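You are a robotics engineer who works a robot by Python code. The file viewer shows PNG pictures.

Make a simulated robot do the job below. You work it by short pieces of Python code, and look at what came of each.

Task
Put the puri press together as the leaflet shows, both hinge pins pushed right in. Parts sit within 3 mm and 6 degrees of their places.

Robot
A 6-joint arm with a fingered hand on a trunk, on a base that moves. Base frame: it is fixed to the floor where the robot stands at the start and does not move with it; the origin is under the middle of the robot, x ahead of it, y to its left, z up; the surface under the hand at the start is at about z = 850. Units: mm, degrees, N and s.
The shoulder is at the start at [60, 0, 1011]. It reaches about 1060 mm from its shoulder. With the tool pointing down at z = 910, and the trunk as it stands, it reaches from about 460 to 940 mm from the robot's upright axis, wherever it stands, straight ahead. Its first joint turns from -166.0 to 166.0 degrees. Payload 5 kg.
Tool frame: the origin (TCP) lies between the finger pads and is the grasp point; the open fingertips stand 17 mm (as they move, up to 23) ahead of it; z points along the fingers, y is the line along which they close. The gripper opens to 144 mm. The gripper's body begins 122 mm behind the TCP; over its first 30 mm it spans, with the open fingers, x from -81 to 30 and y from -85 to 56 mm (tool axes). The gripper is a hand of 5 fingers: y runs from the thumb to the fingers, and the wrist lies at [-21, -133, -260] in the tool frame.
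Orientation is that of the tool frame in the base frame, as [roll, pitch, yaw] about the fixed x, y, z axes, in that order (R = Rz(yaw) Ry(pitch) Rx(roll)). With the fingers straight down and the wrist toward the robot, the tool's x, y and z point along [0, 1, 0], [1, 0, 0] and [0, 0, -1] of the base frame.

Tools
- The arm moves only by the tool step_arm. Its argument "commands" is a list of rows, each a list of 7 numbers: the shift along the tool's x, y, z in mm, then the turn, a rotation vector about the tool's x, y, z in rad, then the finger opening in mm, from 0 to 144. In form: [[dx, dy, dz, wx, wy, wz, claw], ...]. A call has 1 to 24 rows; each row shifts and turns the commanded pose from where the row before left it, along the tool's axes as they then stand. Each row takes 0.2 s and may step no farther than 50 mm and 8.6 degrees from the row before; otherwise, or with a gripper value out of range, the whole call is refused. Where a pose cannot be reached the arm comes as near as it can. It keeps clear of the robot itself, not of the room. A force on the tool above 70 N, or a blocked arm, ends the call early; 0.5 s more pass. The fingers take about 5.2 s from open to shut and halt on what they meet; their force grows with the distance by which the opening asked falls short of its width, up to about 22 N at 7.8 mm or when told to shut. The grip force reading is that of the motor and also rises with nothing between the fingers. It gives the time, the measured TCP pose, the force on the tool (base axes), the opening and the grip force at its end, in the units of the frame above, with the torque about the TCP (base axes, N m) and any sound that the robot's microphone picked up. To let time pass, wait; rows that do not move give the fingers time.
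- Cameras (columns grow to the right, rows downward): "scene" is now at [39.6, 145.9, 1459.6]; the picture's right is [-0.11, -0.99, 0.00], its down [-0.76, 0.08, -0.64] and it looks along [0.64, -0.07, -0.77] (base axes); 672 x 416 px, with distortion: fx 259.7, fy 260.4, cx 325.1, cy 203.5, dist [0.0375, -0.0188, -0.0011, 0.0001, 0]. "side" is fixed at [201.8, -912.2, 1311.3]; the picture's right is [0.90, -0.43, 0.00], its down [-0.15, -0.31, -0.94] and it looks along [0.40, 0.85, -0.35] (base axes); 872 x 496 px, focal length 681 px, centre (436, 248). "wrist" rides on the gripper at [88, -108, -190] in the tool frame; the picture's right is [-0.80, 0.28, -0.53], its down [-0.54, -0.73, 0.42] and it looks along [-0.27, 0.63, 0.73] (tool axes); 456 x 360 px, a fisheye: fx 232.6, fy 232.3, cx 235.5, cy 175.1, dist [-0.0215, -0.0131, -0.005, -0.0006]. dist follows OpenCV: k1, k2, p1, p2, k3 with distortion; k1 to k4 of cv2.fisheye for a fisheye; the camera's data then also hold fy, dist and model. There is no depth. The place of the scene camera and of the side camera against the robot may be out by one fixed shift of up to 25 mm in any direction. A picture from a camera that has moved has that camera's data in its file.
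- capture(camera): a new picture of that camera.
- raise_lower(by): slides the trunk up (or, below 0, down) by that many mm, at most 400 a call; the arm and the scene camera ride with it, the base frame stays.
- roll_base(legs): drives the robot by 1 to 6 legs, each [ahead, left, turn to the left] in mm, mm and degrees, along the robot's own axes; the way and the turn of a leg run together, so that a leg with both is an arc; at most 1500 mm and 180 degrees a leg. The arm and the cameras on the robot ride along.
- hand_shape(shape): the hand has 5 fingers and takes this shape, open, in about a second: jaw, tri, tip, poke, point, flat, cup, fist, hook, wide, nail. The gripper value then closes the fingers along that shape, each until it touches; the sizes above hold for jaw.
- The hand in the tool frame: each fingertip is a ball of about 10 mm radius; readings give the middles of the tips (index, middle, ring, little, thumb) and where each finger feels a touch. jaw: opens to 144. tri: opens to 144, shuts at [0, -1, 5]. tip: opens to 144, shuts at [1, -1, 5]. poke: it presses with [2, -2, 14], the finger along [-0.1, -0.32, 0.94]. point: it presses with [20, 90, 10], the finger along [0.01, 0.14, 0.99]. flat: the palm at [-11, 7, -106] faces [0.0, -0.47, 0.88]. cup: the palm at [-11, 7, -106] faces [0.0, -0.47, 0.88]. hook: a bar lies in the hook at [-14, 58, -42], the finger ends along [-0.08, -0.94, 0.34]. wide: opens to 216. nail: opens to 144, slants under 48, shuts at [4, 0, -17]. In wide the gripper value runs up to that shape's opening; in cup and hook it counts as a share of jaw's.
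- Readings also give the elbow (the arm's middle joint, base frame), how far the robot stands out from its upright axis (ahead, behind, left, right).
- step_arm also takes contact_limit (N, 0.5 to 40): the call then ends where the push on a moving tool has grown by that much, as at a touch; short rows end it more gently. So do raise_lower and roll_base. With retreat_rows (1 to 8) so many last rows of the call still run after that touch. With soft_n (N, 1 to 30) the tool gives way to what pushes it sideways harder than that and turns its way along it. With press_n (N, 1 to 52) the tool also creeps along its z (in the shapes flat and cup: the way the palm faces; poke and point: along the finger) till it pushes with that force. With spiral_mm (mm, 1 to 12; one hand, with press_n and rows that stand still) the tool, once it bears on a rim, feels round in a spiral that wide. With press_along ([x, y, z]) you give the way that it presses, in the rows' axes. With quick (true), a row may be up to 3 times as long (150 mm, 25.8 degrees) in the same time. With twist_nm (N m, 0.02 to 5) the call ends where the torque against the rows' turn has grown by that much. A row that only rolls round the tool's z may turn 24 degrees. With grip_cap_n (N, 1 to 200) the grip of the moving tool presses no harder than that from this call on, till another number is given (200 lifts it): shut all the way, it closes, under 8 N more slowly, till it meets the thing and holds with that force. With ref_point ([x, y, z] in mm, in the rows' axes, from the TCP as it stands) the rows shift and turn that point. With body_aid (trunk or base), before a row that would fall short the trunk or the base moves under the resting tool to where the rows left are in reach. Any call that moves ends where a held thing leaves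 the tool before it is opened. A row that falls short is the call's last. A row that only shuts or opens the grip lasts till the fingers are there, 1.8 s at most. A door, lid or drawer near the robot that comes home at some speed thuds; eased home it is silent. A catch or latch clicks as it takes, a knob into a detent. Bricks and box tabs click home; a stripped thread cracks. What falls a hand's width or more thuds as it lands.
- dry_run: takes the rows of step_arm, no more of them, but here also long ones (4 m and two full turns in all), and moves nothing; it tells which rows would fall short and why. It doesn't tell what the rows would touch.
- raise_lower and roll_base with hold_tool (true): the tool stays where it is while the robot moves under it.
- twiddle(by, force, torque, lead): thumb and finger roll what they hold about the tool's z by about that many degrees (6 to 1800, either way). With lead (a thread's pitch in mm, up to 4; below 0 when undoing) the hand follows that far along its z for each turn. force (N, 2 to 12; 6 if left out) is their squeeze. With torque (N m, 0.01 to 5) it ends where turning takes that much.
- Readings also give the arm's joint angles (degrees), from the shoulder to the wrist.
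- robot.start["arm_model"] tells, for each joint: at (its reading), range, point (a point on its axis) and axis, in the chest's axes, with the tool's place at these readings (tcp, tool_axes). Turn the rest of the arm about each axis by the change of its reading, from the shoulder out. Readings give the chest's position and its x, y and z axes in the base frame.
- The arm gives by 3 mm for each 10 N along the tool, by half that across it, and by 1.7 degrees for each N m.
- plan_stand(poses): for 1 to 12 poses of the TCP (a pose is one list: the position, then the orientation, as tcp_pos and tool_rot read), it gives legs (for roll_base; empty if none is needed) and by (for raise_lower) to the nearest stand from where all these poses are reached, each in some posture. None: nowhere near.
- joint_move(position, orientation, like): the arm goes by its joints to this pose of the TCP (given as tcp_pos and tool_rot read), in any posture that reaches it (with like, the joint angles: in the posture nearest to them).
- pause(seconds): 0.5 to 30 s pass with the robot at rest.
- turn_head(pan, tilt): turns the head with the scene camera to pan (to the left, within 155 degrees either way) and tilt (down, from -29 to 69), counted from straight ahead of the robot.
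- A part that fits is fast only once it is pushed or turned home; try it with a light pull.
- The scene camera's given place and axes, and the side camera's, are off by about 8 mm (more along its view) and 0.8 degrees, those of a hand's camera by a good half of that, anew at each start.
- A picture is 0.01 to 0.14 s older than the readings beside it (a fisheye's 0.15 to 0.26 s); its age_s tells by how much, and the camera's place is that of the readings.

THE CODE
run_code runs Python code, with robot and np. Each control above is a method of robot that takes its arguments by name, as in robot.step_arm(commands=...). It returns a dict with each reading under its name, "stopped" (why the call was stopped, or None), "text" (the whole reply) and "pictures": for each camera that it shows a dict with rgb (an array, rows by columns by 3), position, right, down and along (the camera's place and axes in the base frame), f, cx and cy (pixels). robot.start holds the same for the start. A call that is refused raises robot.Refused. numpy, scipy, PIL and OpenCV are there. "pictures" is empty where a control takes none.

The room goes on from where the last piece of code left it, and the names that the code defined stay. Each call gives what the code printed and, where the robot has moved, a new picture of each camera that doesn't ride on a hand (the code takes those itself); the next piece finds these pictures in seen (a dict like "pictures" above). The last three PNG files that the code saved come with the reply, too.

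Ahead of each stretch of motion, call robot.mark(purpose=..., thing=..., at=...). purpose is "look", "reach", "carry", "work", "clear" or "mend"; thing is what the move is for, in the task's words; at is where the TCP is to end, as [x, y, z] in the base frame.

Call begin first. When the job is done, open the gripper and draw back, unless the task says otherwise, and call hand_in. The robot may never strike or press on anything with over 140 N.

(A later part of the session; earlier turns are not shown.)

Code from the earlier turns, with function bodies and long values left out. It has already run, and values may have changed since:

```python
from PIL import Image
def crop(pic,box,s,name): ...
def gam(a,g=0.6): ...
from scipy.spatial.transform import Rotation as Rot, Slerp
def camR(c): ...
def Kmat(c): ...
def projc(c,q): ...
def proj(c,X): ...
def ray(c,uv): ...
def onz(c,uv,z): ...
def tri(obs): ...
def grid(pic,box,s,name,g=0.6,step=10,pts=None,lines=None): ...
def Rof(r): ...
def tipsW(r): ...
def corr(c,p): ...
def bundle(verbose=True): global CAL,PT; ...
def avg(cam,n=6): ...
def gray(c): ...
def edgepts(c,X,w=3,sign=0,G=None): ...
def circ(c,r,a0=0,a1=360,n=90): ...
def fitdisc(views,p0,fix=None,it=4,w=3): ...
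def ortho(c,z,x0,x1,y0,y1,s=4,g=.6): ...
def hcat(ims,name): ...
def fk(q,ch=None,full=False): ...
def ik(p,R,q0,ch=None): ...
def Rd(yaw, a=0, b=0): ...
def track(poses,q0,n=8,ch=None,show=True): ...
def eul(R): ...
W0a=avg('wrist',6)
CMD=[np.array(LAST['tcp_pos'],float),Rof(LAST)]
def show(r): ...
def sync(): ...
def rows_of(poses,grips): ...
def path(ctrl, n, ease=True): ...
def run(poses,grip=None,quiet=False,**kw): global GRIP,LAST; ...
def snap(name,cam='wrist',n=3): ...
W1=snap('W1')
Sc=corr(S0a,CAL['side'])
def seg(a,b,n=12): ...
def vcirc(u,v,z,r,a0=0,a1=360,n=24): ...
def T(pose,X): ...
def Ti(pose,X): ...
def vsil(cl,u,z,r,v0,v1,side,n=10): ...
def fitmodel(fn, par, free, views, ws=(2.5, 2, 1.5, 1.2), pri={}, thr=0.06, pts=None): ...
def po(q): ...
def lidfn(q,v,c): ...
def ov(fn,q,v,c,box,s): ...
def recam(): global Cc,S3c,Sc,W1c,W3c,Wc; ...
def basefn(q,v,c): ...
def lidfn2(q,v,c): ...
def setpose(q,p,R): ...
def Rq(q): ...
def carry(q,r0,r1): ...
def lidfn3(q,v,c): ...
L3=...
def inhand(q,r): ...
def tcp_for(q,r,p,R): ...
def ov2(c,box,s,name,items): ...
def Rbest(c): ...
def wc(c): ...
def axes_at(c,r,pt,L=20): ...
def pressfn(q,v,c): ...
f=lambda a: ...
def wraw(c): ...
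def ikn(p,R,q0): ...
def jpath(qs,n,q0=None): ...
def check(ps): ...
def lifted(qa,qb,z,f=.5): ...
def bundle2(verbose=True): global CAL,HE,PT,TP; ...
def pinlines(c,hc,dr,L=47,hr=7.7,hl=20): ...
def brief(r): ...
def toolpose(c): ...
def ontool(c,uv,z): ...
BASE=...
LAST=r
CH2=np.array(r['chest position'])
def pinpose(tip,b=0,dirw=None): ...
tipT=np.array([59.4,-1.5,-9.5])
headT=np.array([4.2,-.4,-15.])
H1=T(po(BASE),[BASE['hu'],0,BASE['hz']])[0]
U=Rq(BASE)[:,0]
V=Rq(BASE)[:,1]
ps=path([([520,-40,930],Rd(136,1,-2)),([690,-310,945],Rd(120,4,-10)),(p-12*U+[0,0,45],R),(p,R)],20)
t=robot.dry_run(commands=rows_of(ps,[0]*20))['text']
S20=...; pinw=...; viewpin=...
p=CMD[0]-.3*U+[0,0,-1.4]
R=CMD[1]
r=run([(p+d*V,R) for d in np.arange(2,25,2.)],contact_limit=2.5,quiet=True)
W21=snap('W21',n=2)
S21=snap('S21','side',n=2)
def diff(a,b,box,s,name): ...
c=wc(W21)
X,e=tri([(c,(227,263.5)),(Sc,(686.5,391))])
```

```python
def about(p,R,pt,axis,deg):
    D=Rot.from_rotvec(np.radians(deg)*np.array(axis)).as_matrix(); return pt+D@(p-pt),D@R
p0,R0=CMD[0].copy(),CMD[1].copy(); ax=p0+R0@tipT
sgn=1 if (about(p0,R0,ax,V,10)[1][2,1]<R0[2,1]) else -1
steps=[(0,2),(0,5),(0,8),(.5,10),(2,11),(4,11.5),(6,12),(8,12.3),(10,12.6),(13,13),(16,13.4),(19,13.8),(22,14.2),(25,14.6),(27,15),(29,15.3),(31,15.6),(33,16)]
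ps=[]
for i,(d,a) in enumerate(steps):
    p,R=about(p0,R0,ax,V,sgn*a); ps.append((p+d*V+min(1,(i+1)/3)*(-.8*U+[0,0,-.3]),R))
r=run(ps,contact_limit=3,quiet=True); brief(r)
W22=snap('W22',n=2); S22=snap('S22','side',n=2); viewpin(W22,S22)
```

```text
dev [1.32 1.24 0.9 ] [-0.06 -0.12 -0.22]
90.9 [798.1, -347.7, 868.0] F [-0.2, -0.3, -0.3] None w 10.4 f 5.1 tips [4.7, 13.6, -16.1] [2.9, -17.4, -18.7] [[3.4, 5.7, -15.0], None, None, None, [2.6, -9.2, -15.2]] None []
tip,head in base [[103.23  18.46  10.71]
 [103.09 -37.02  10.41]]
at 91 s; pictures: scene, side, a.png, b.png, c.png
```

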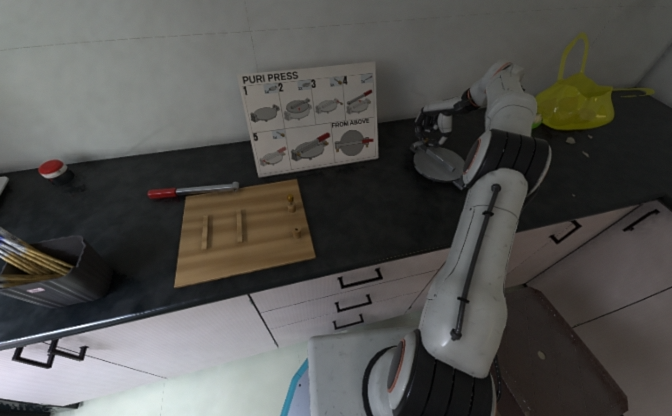

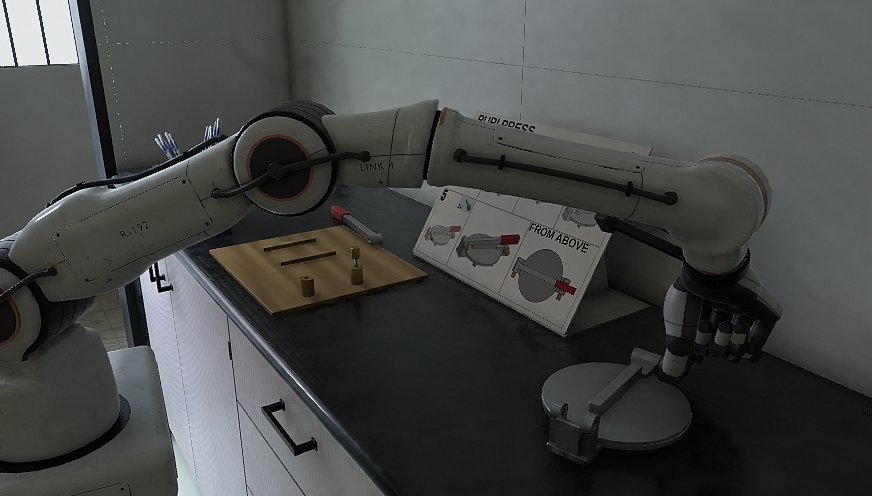

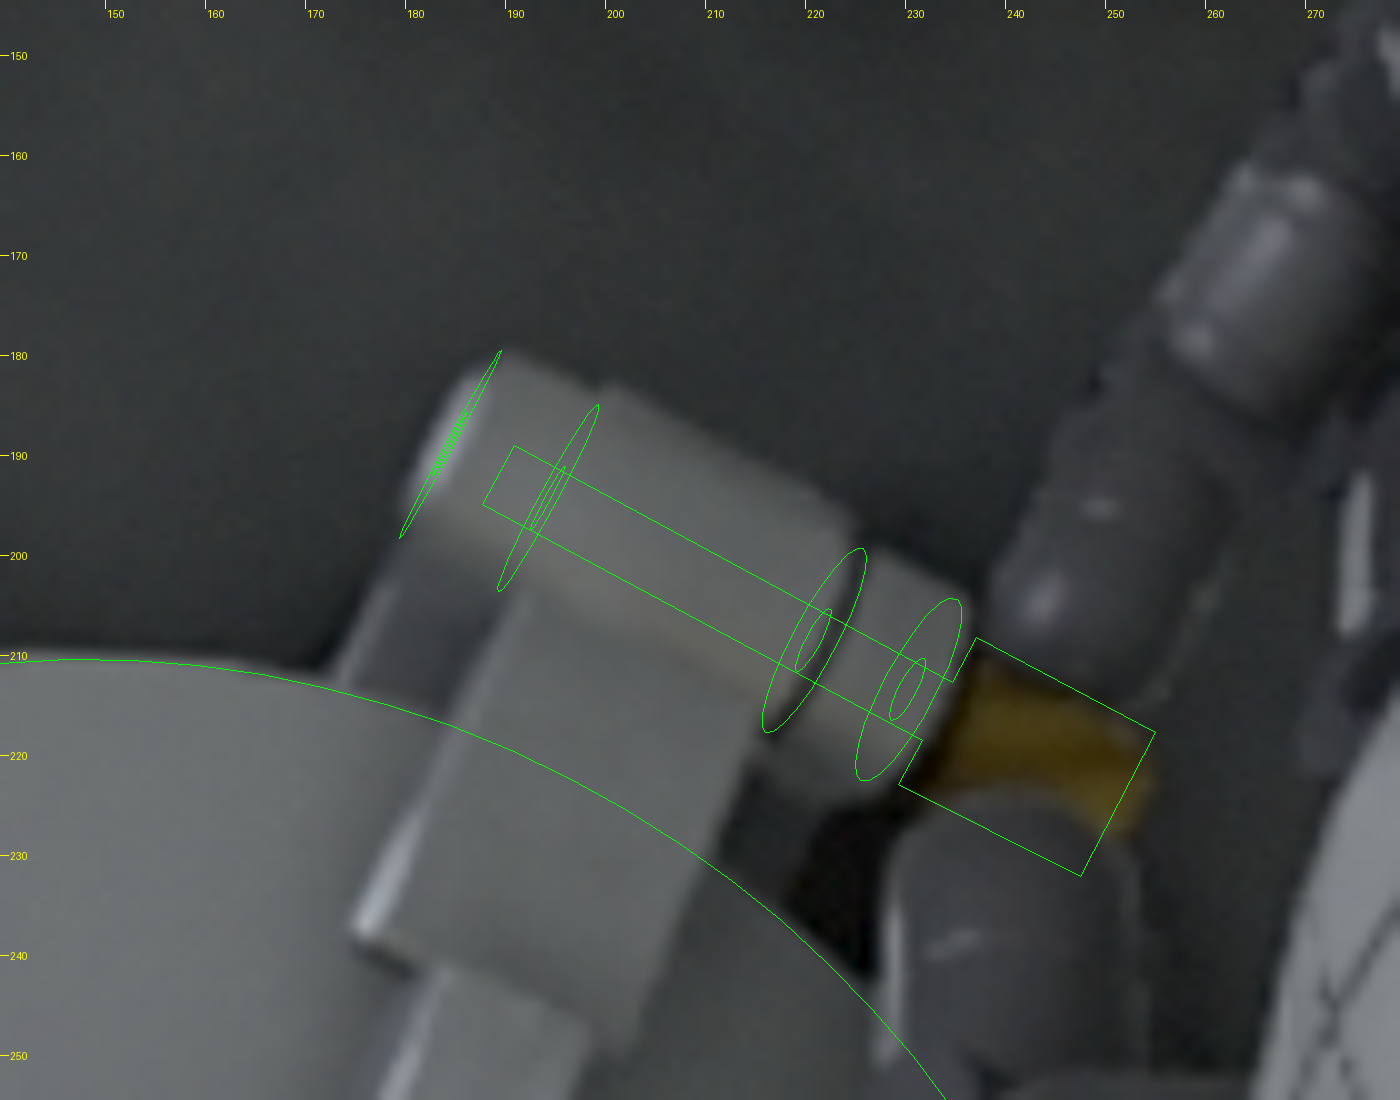

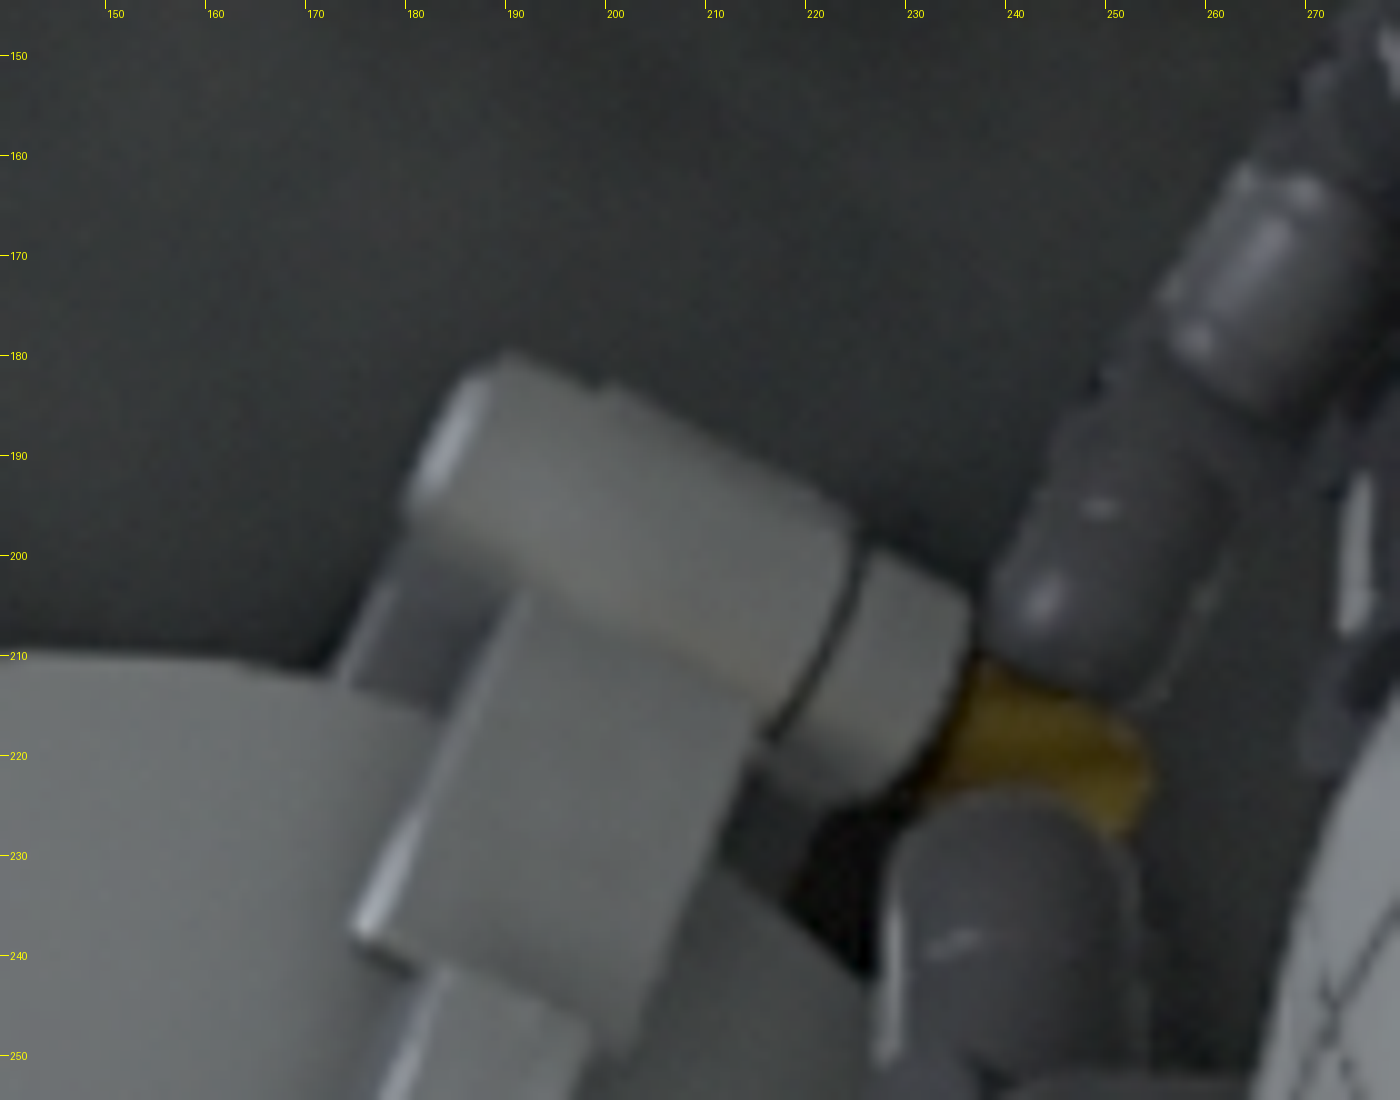

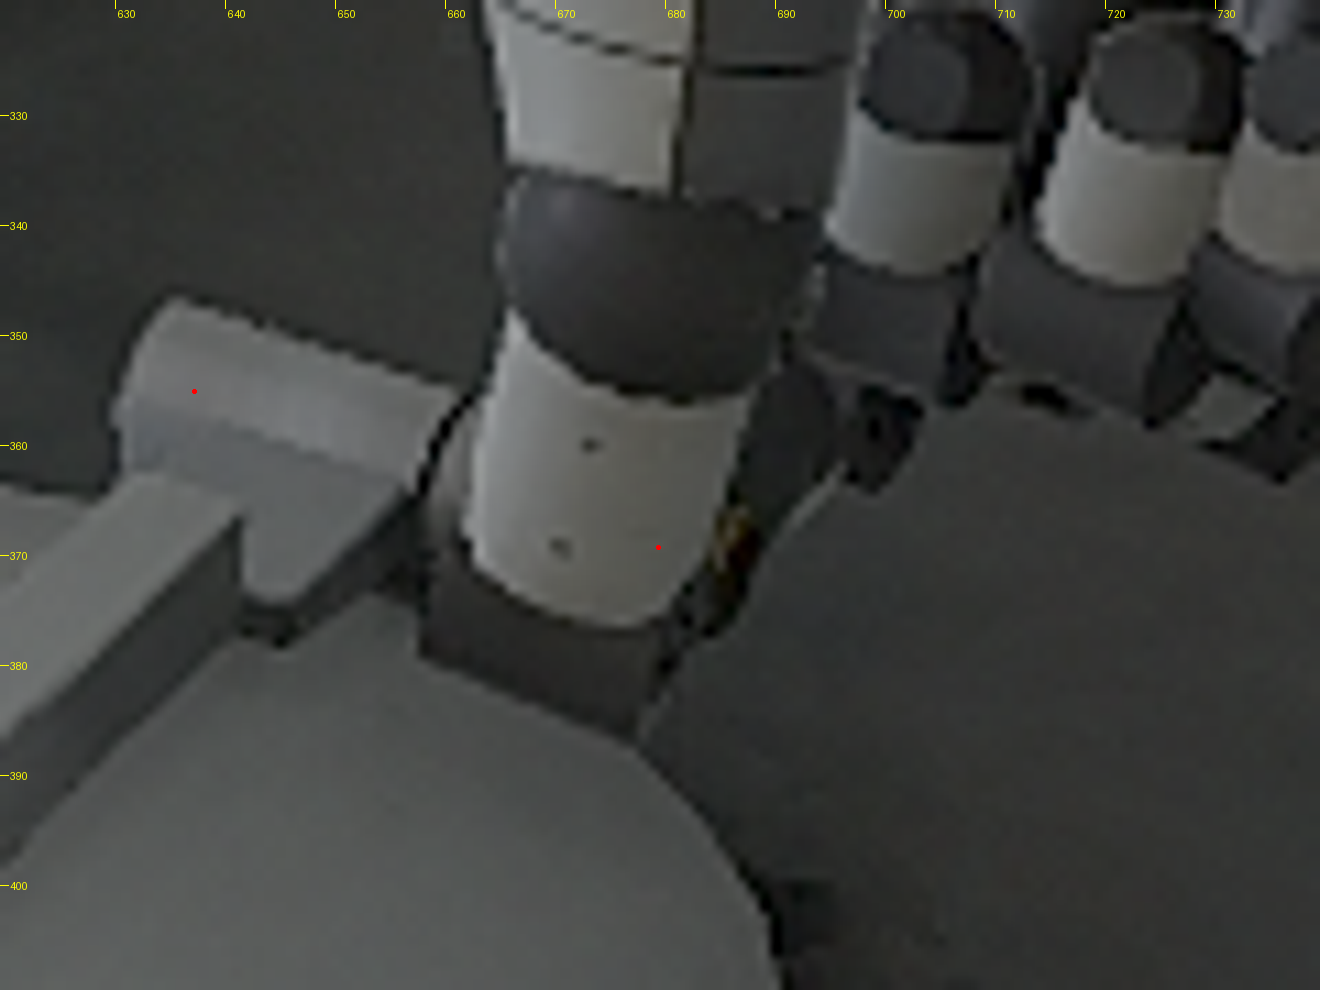

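```python
p,R=CMD[0].copy(),CMD[1]
r=run([(p+d*V,R) for d in np.arange(1,7.1,1)],contact_limit=6); 
W23=snap('W23',n=2); S23=snap('S23','side',n=2); viewpin(W23,S23); diff(S23,S22,(525,335,730,470),6,'c.png')
```

```text
dev [ 0.7  -0.19  0.2 ] [-0.06 -0.12 -0.22]
time: 92.6
tcp_pos: [794.5, -342.8, 867.3]
tool_rot: [-176.0, -5.8, 113.5]
ft_force: [2.1, -3.0, 1.4]
moment: [0.06, -0.01, 0.03]
grip_width: 10.5
grip_force: 4.9
shape: nail
fingertips: [[4.7, 13.6, -16.1], [-11.6, -3.7, -80.8], [-35.7, -7.2, -91.4], [-51.9, -9.2, -97.7], [3.1, -16.9, -18.3]]
touch: [[4.9, 6.7, -14.6], -, -, -, [3.3, -8.9, -15.2]]
joint angles: [30.4, 55.7, 0.0, 45.7, 10.8, 77.4, -84.5]
elbow: [351.5, -225.0, 1181.5]
joints allow a turn about the tool's z of: [120.0, -10.0]
trunk travel left (down, up): [-420.0, 170.0]
robot x, y, heading: [23.1, -67.3, -0.2]
stands out: [855.0, 319.0, 319.0, 425.0]
chest position: [23.8, -65.8, 1011.4]
chest axes: [[1.0, -0.0002, -0.0017], [0.0002, 1.0, 0.0008], [0.0017, -0.0008, 1.0]]
head pan, tilt: [-6.1, 50.2]
tip,head in base [[103.18  23.98  11.17]
 [103.05 -31.51  10.93]]
at 93 s; pictures: scene, side, a.png, b.png, c.png
```

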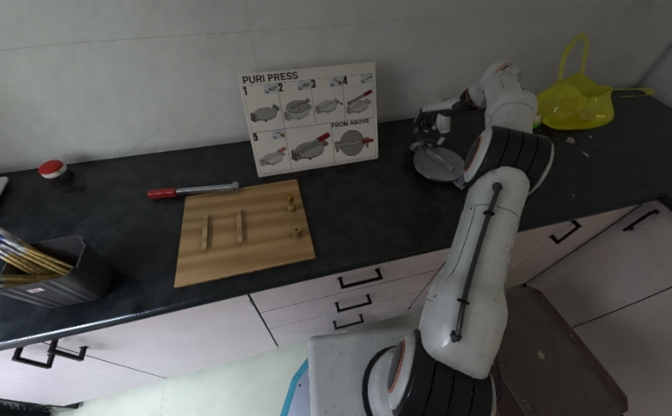

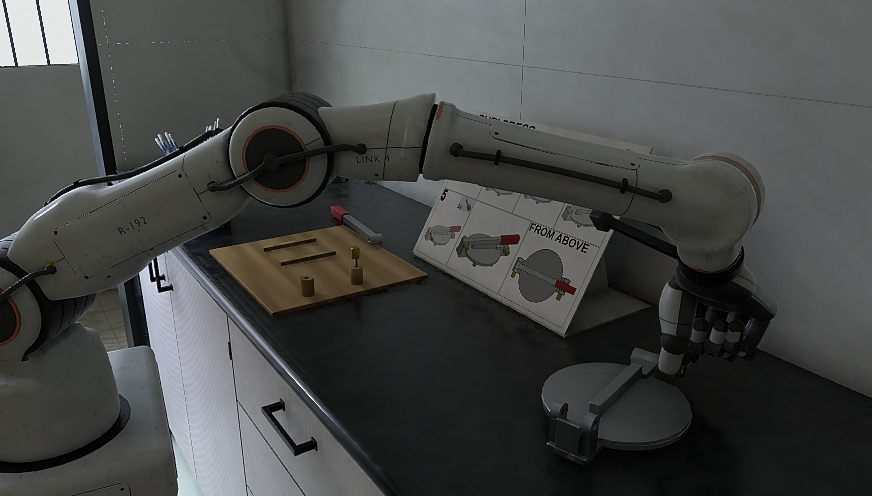

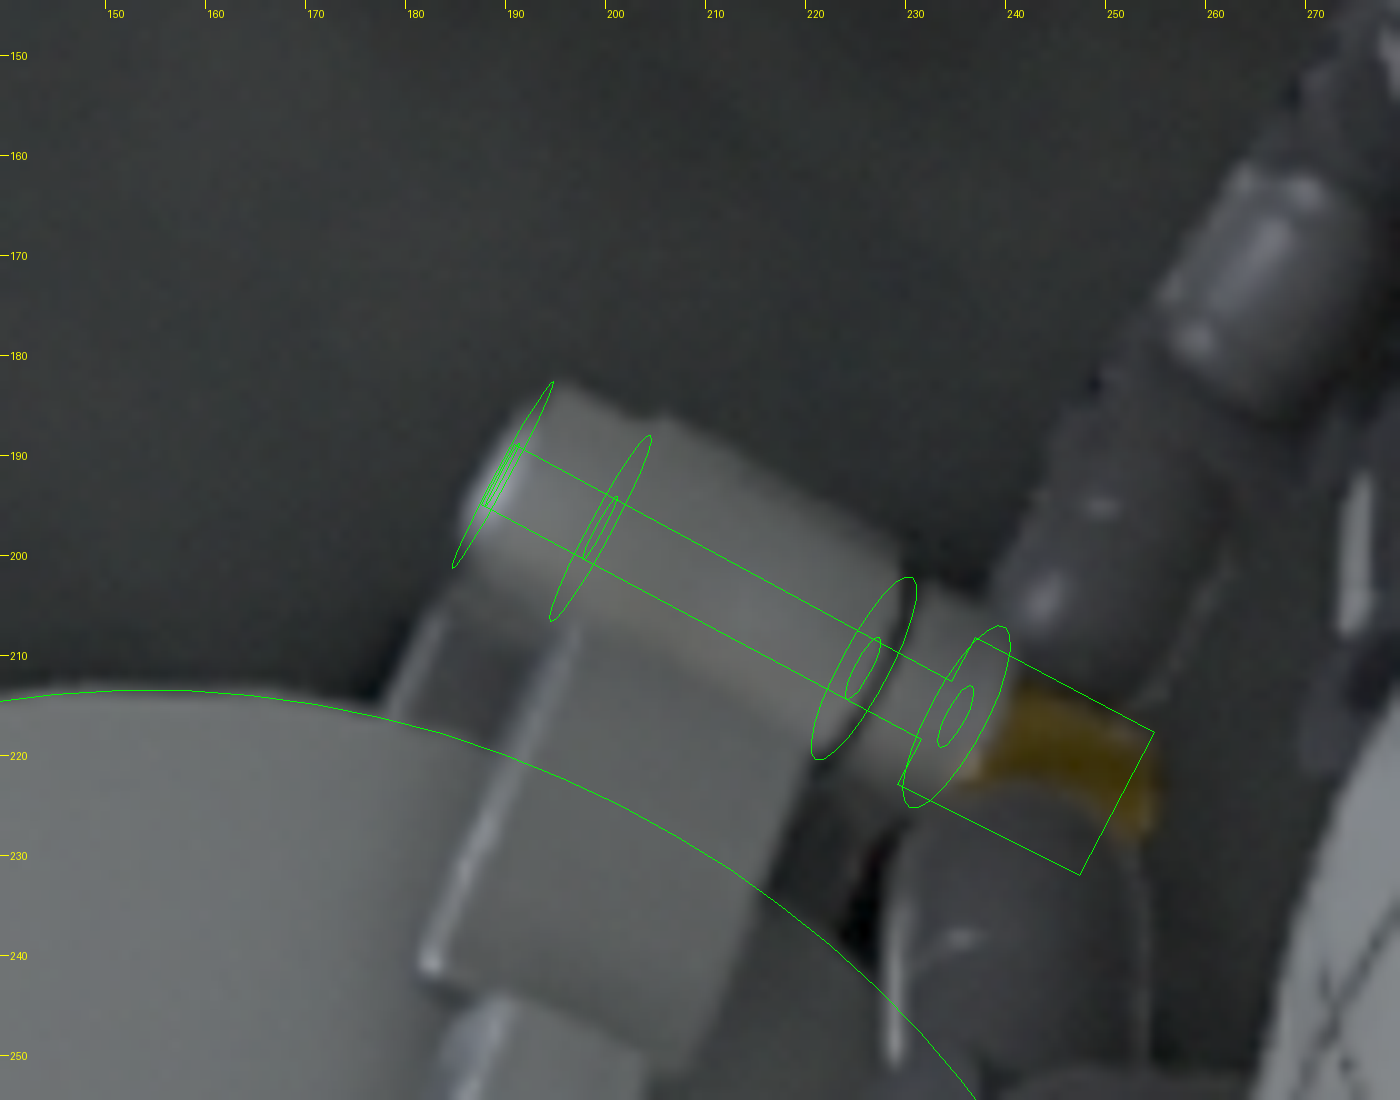

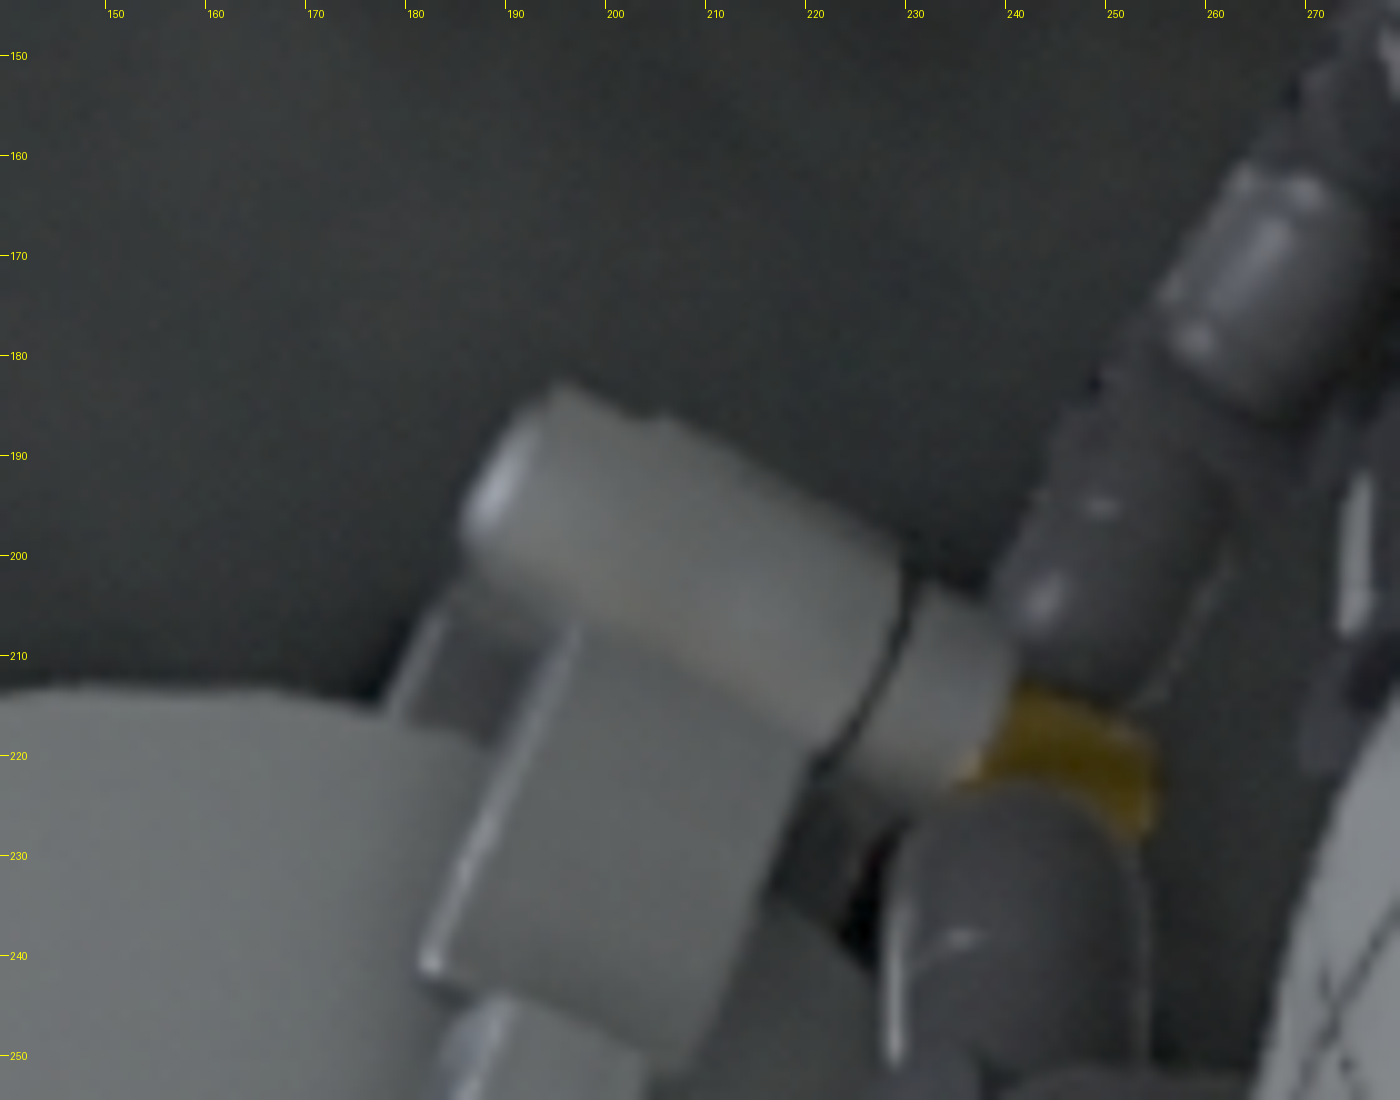

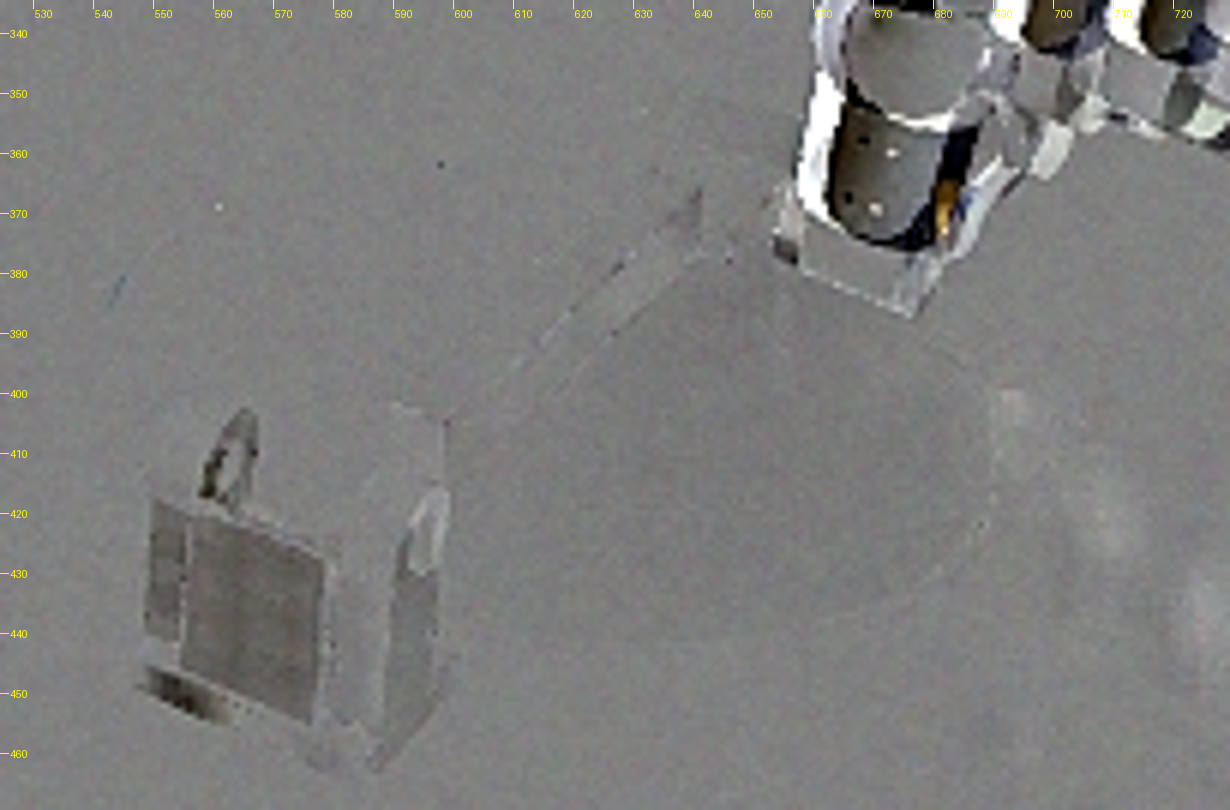

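```python
def Fv(r): 
    f=np.array(r.get('mean force') or r['ft_force']); return np.round([f@U,f@V,f[2]],1)
p,R=CMD[0].copy(),CMD[1]
r=run([(p+d*V,R) for d in (1,2,2.5,2.5,2.5)],contact_limit=5,quiet=True); brief(r); print(Fv(r)); print([k for k in r if k not in robot.start])
Wa=snap('W24',n=1); Sa=snap('S24','side',n=1)
p=CMD[0].copy()
r=run([(p-d*V,R) for d in (1.5,3,4,5,5,5)],quiet=True); brief(r); print(Fv(r))
Wb=snap('W25',n=1)
hcat([grid(w,(175,175,270,245),5,None) for w in (W23,Wa,Wb)],'a.png'); diff(Sa,S22,(525,335,730,470),6,'c.png')
for w in (W23,Wa,Wb): print(Ti(po(BASE),pinw(w)[0]))
```

```text
dev [ 2.17 -0.25  0.7 ] [-0.06 -0.12 -0.22]
93.8 [794.9, -340.6, 867.8] F [2.6, -3.7, 0.9] [2.52, -3.61, 0.98] w 9.9 f 5.3 tips [4.7, 13.6, -16.1] [4.0, -17.8, -17.7] [[6.4, 6.7, -15.8], None, None, None, [4.5, -9.9, -15.4]] None []
[ 0.7 -4.3  1. ]
['mean force', 'touch', "joints allow a turn about the tool's z of"]
dev [ 1.44  1.57 -0.2 ] [-0.02 -0.21 -0.03]
96.1 [796.3, -343.3, 866.9] F [0.9, 1.3, 1.6] [0.61, 0.51, 0.39] w 9.8 f 5.2 tips [4.7, 13.6, -16.1] [4.6, -17.5, -18.1] [[4.1, 6.2, -14.0], None, None, None, [3.9, -8.6, -14.3]] None []
[0.8 0.2 0.4]
[[103.05 -31.51  10.93]]
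[[103.34 -28.86  11.75]]
[[104.84 -32.85  10.87]]
at 96 s; pictures: scene, side, a.png, c.png
```

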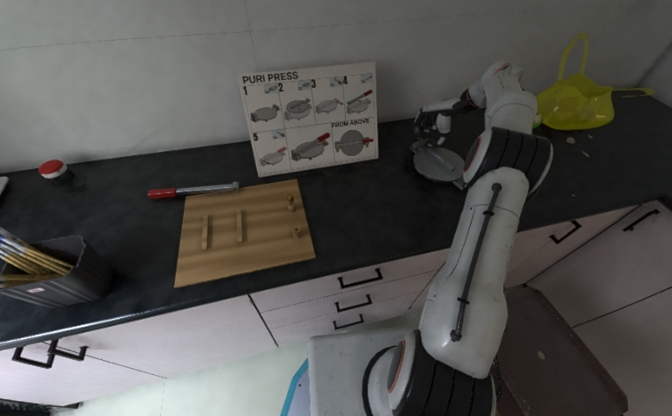

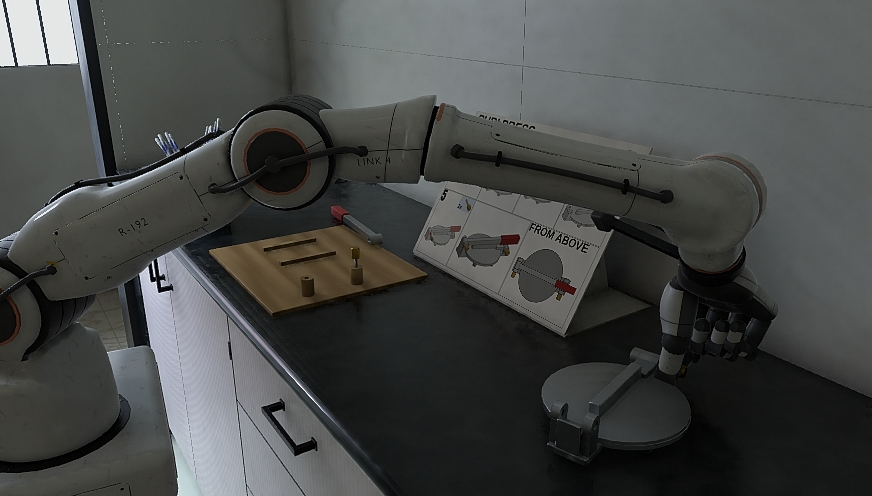

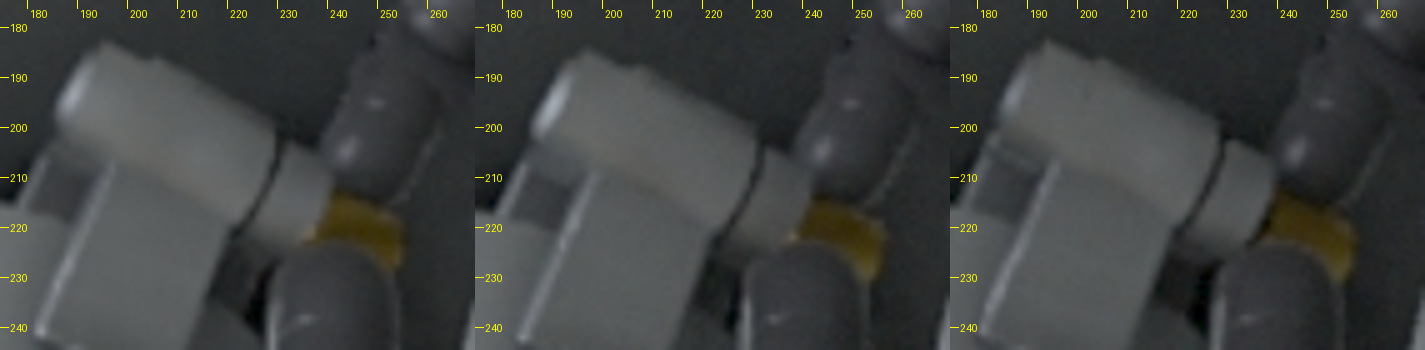

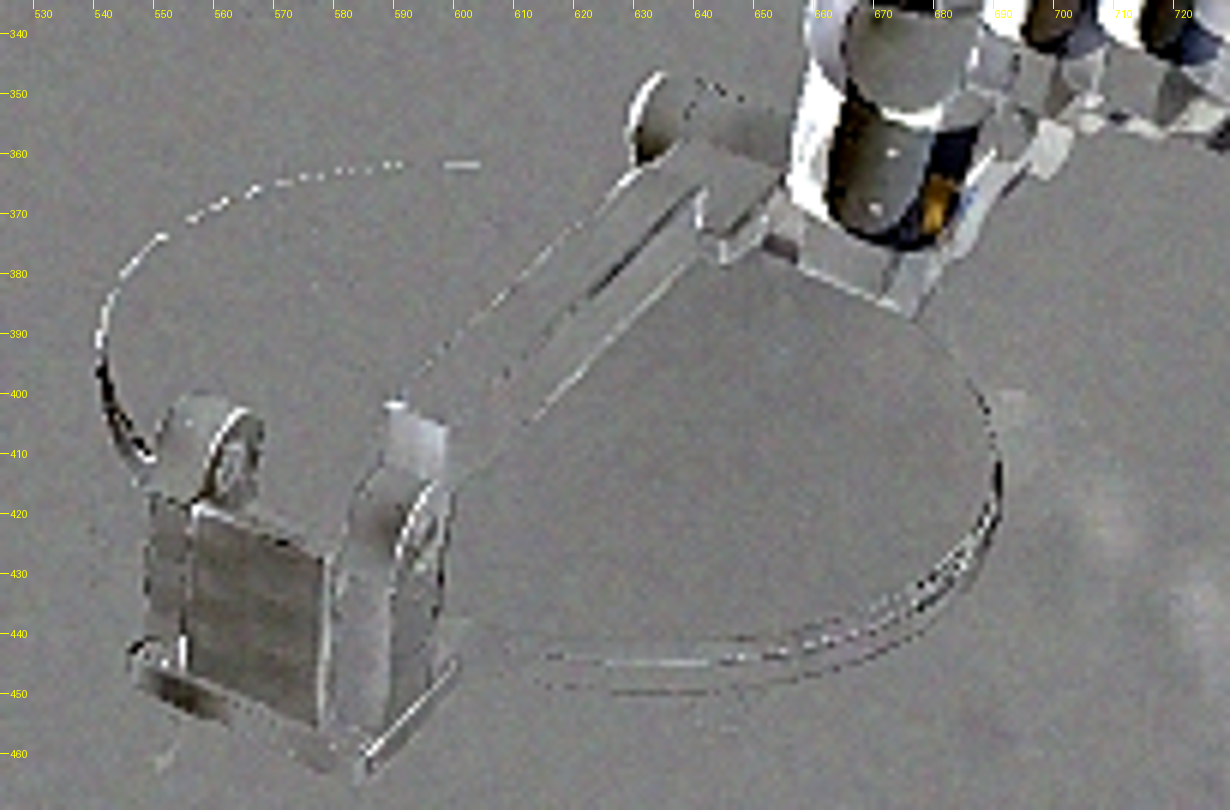

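```python
p=CMD[0].copy()
r=run([(p+d*V,R) for d in (1.5,3,4,4,4)],quiet=True); brief(r); print(Fv(r))
Wa=snap('W26',n=1)
robot.mark(purpose='clear',thing='first hinge pin',at=list(CMD[0]+[0,0,70]))
r=run([(CMD[0]-.8*V,R),(CMD[0]-.8*V,R)],grip=28,quiet=True); brief(r)
Wb=snap('W27',n=1)
hcat([grid(w,(175,175,270,245),7,None) for w in (Wa,Wb)],'a.png')
```

```text
dev [ 1.14 -1.05  1.1 ] [-0.2  -0.07 -0.2 ]
97.1 [794.3, -342.3, 868.2] F [3.6, -0.2, 1.0] [3.3, -0.66, 2.19] w 9.9 f 4.6 tips [4.7, 13.6, -16.1] [4.8, -17.2, -18.0] [[4.8, 7.3, -15.0], None, None, None, [4.5, -7.8, -15.3]] None []
[ 2.7 -2.   2.2]
dev [ 1.   -0.32  1.  ] [-0.06 -0.12 -0.32]
99.8 [794.5, -342.3, 868.1] F [0.0, -0.2, 2.6] None w 29.7 f 0.0 tips [3.1, 24.8, -16.5] [3.1, -26.8, -16.9] [None, None, None, None, [1.9, -28.6, -6.4]] None []
at 100 s; pictures: scene, side, a.png
```

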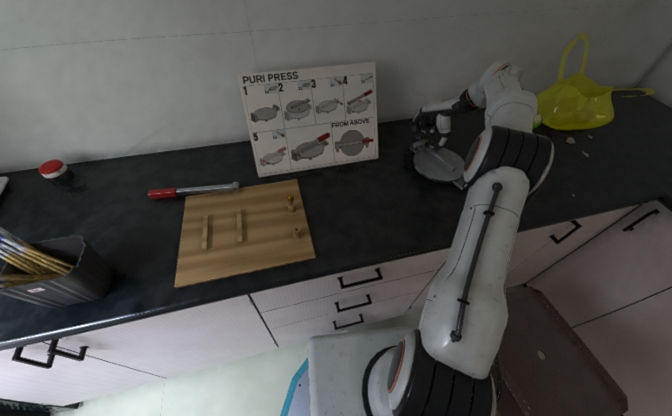

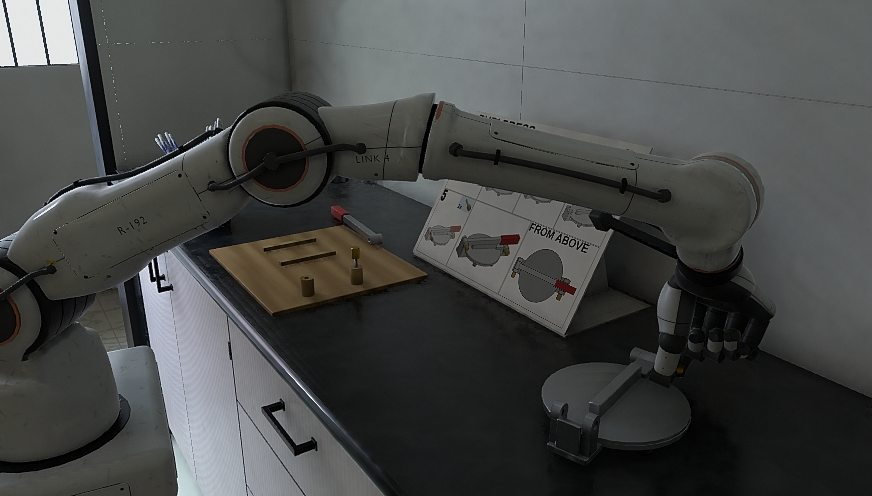

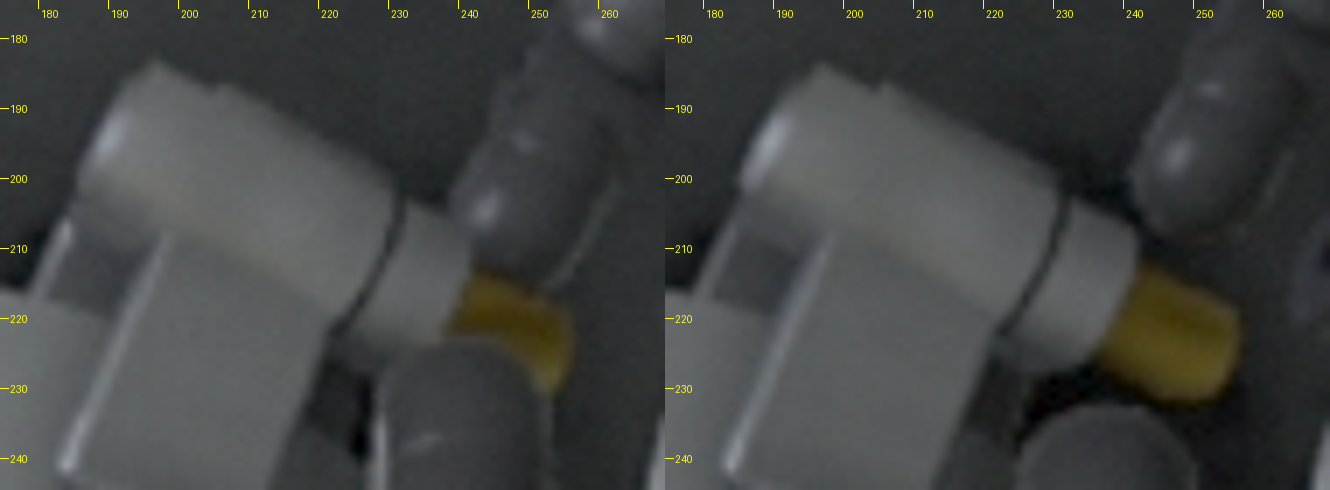

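```python
p=CMD[0].copy()
r=run(path([(p+[0,0,55],R),([740,-300,975],Rd(108))],8),quiet=True); brief(r)
robot.mark(purpose='reach',thing='lever of the puri press',at=[635,430,876])
r=robot.hand_shape(shape='jaw'); GRIP=144; LAST=r
W28=snap('W28',n=1); S28=snap('S28','side',n=2); C28=snap('C28','scene',n=2)
grid(S28,(530,330,710,470),7,'a.png')
grid(S28,(320,195,395,250),16,'b.png',step=5)
ims=[ortho(c,876,600,680,290,590,4.5) for c in (corr(C28,CAL['scene']),wc(W0a),wc(W1))]
o=Image.new('RGB',(ims[0].width,3*ims[0].height)); [o.paste(m,(0,i*m.height)) for i,m in enumerate(ims)]; o.save('c.png')
```

```text
dev [-0.1  1.7 -1. ] [-0.19 -0.06 -0.2 ]
101.9 [739.9, -298.3, 974.0] F [-0.1, 0.5, -0.8] None w 28.9 f 0.0 tips [3.1, 24.8, -16.5] [1.5, -24.8, -18.2] None None []
at 108 s; pictures: scene, side, a.png, b.png, c.png
```

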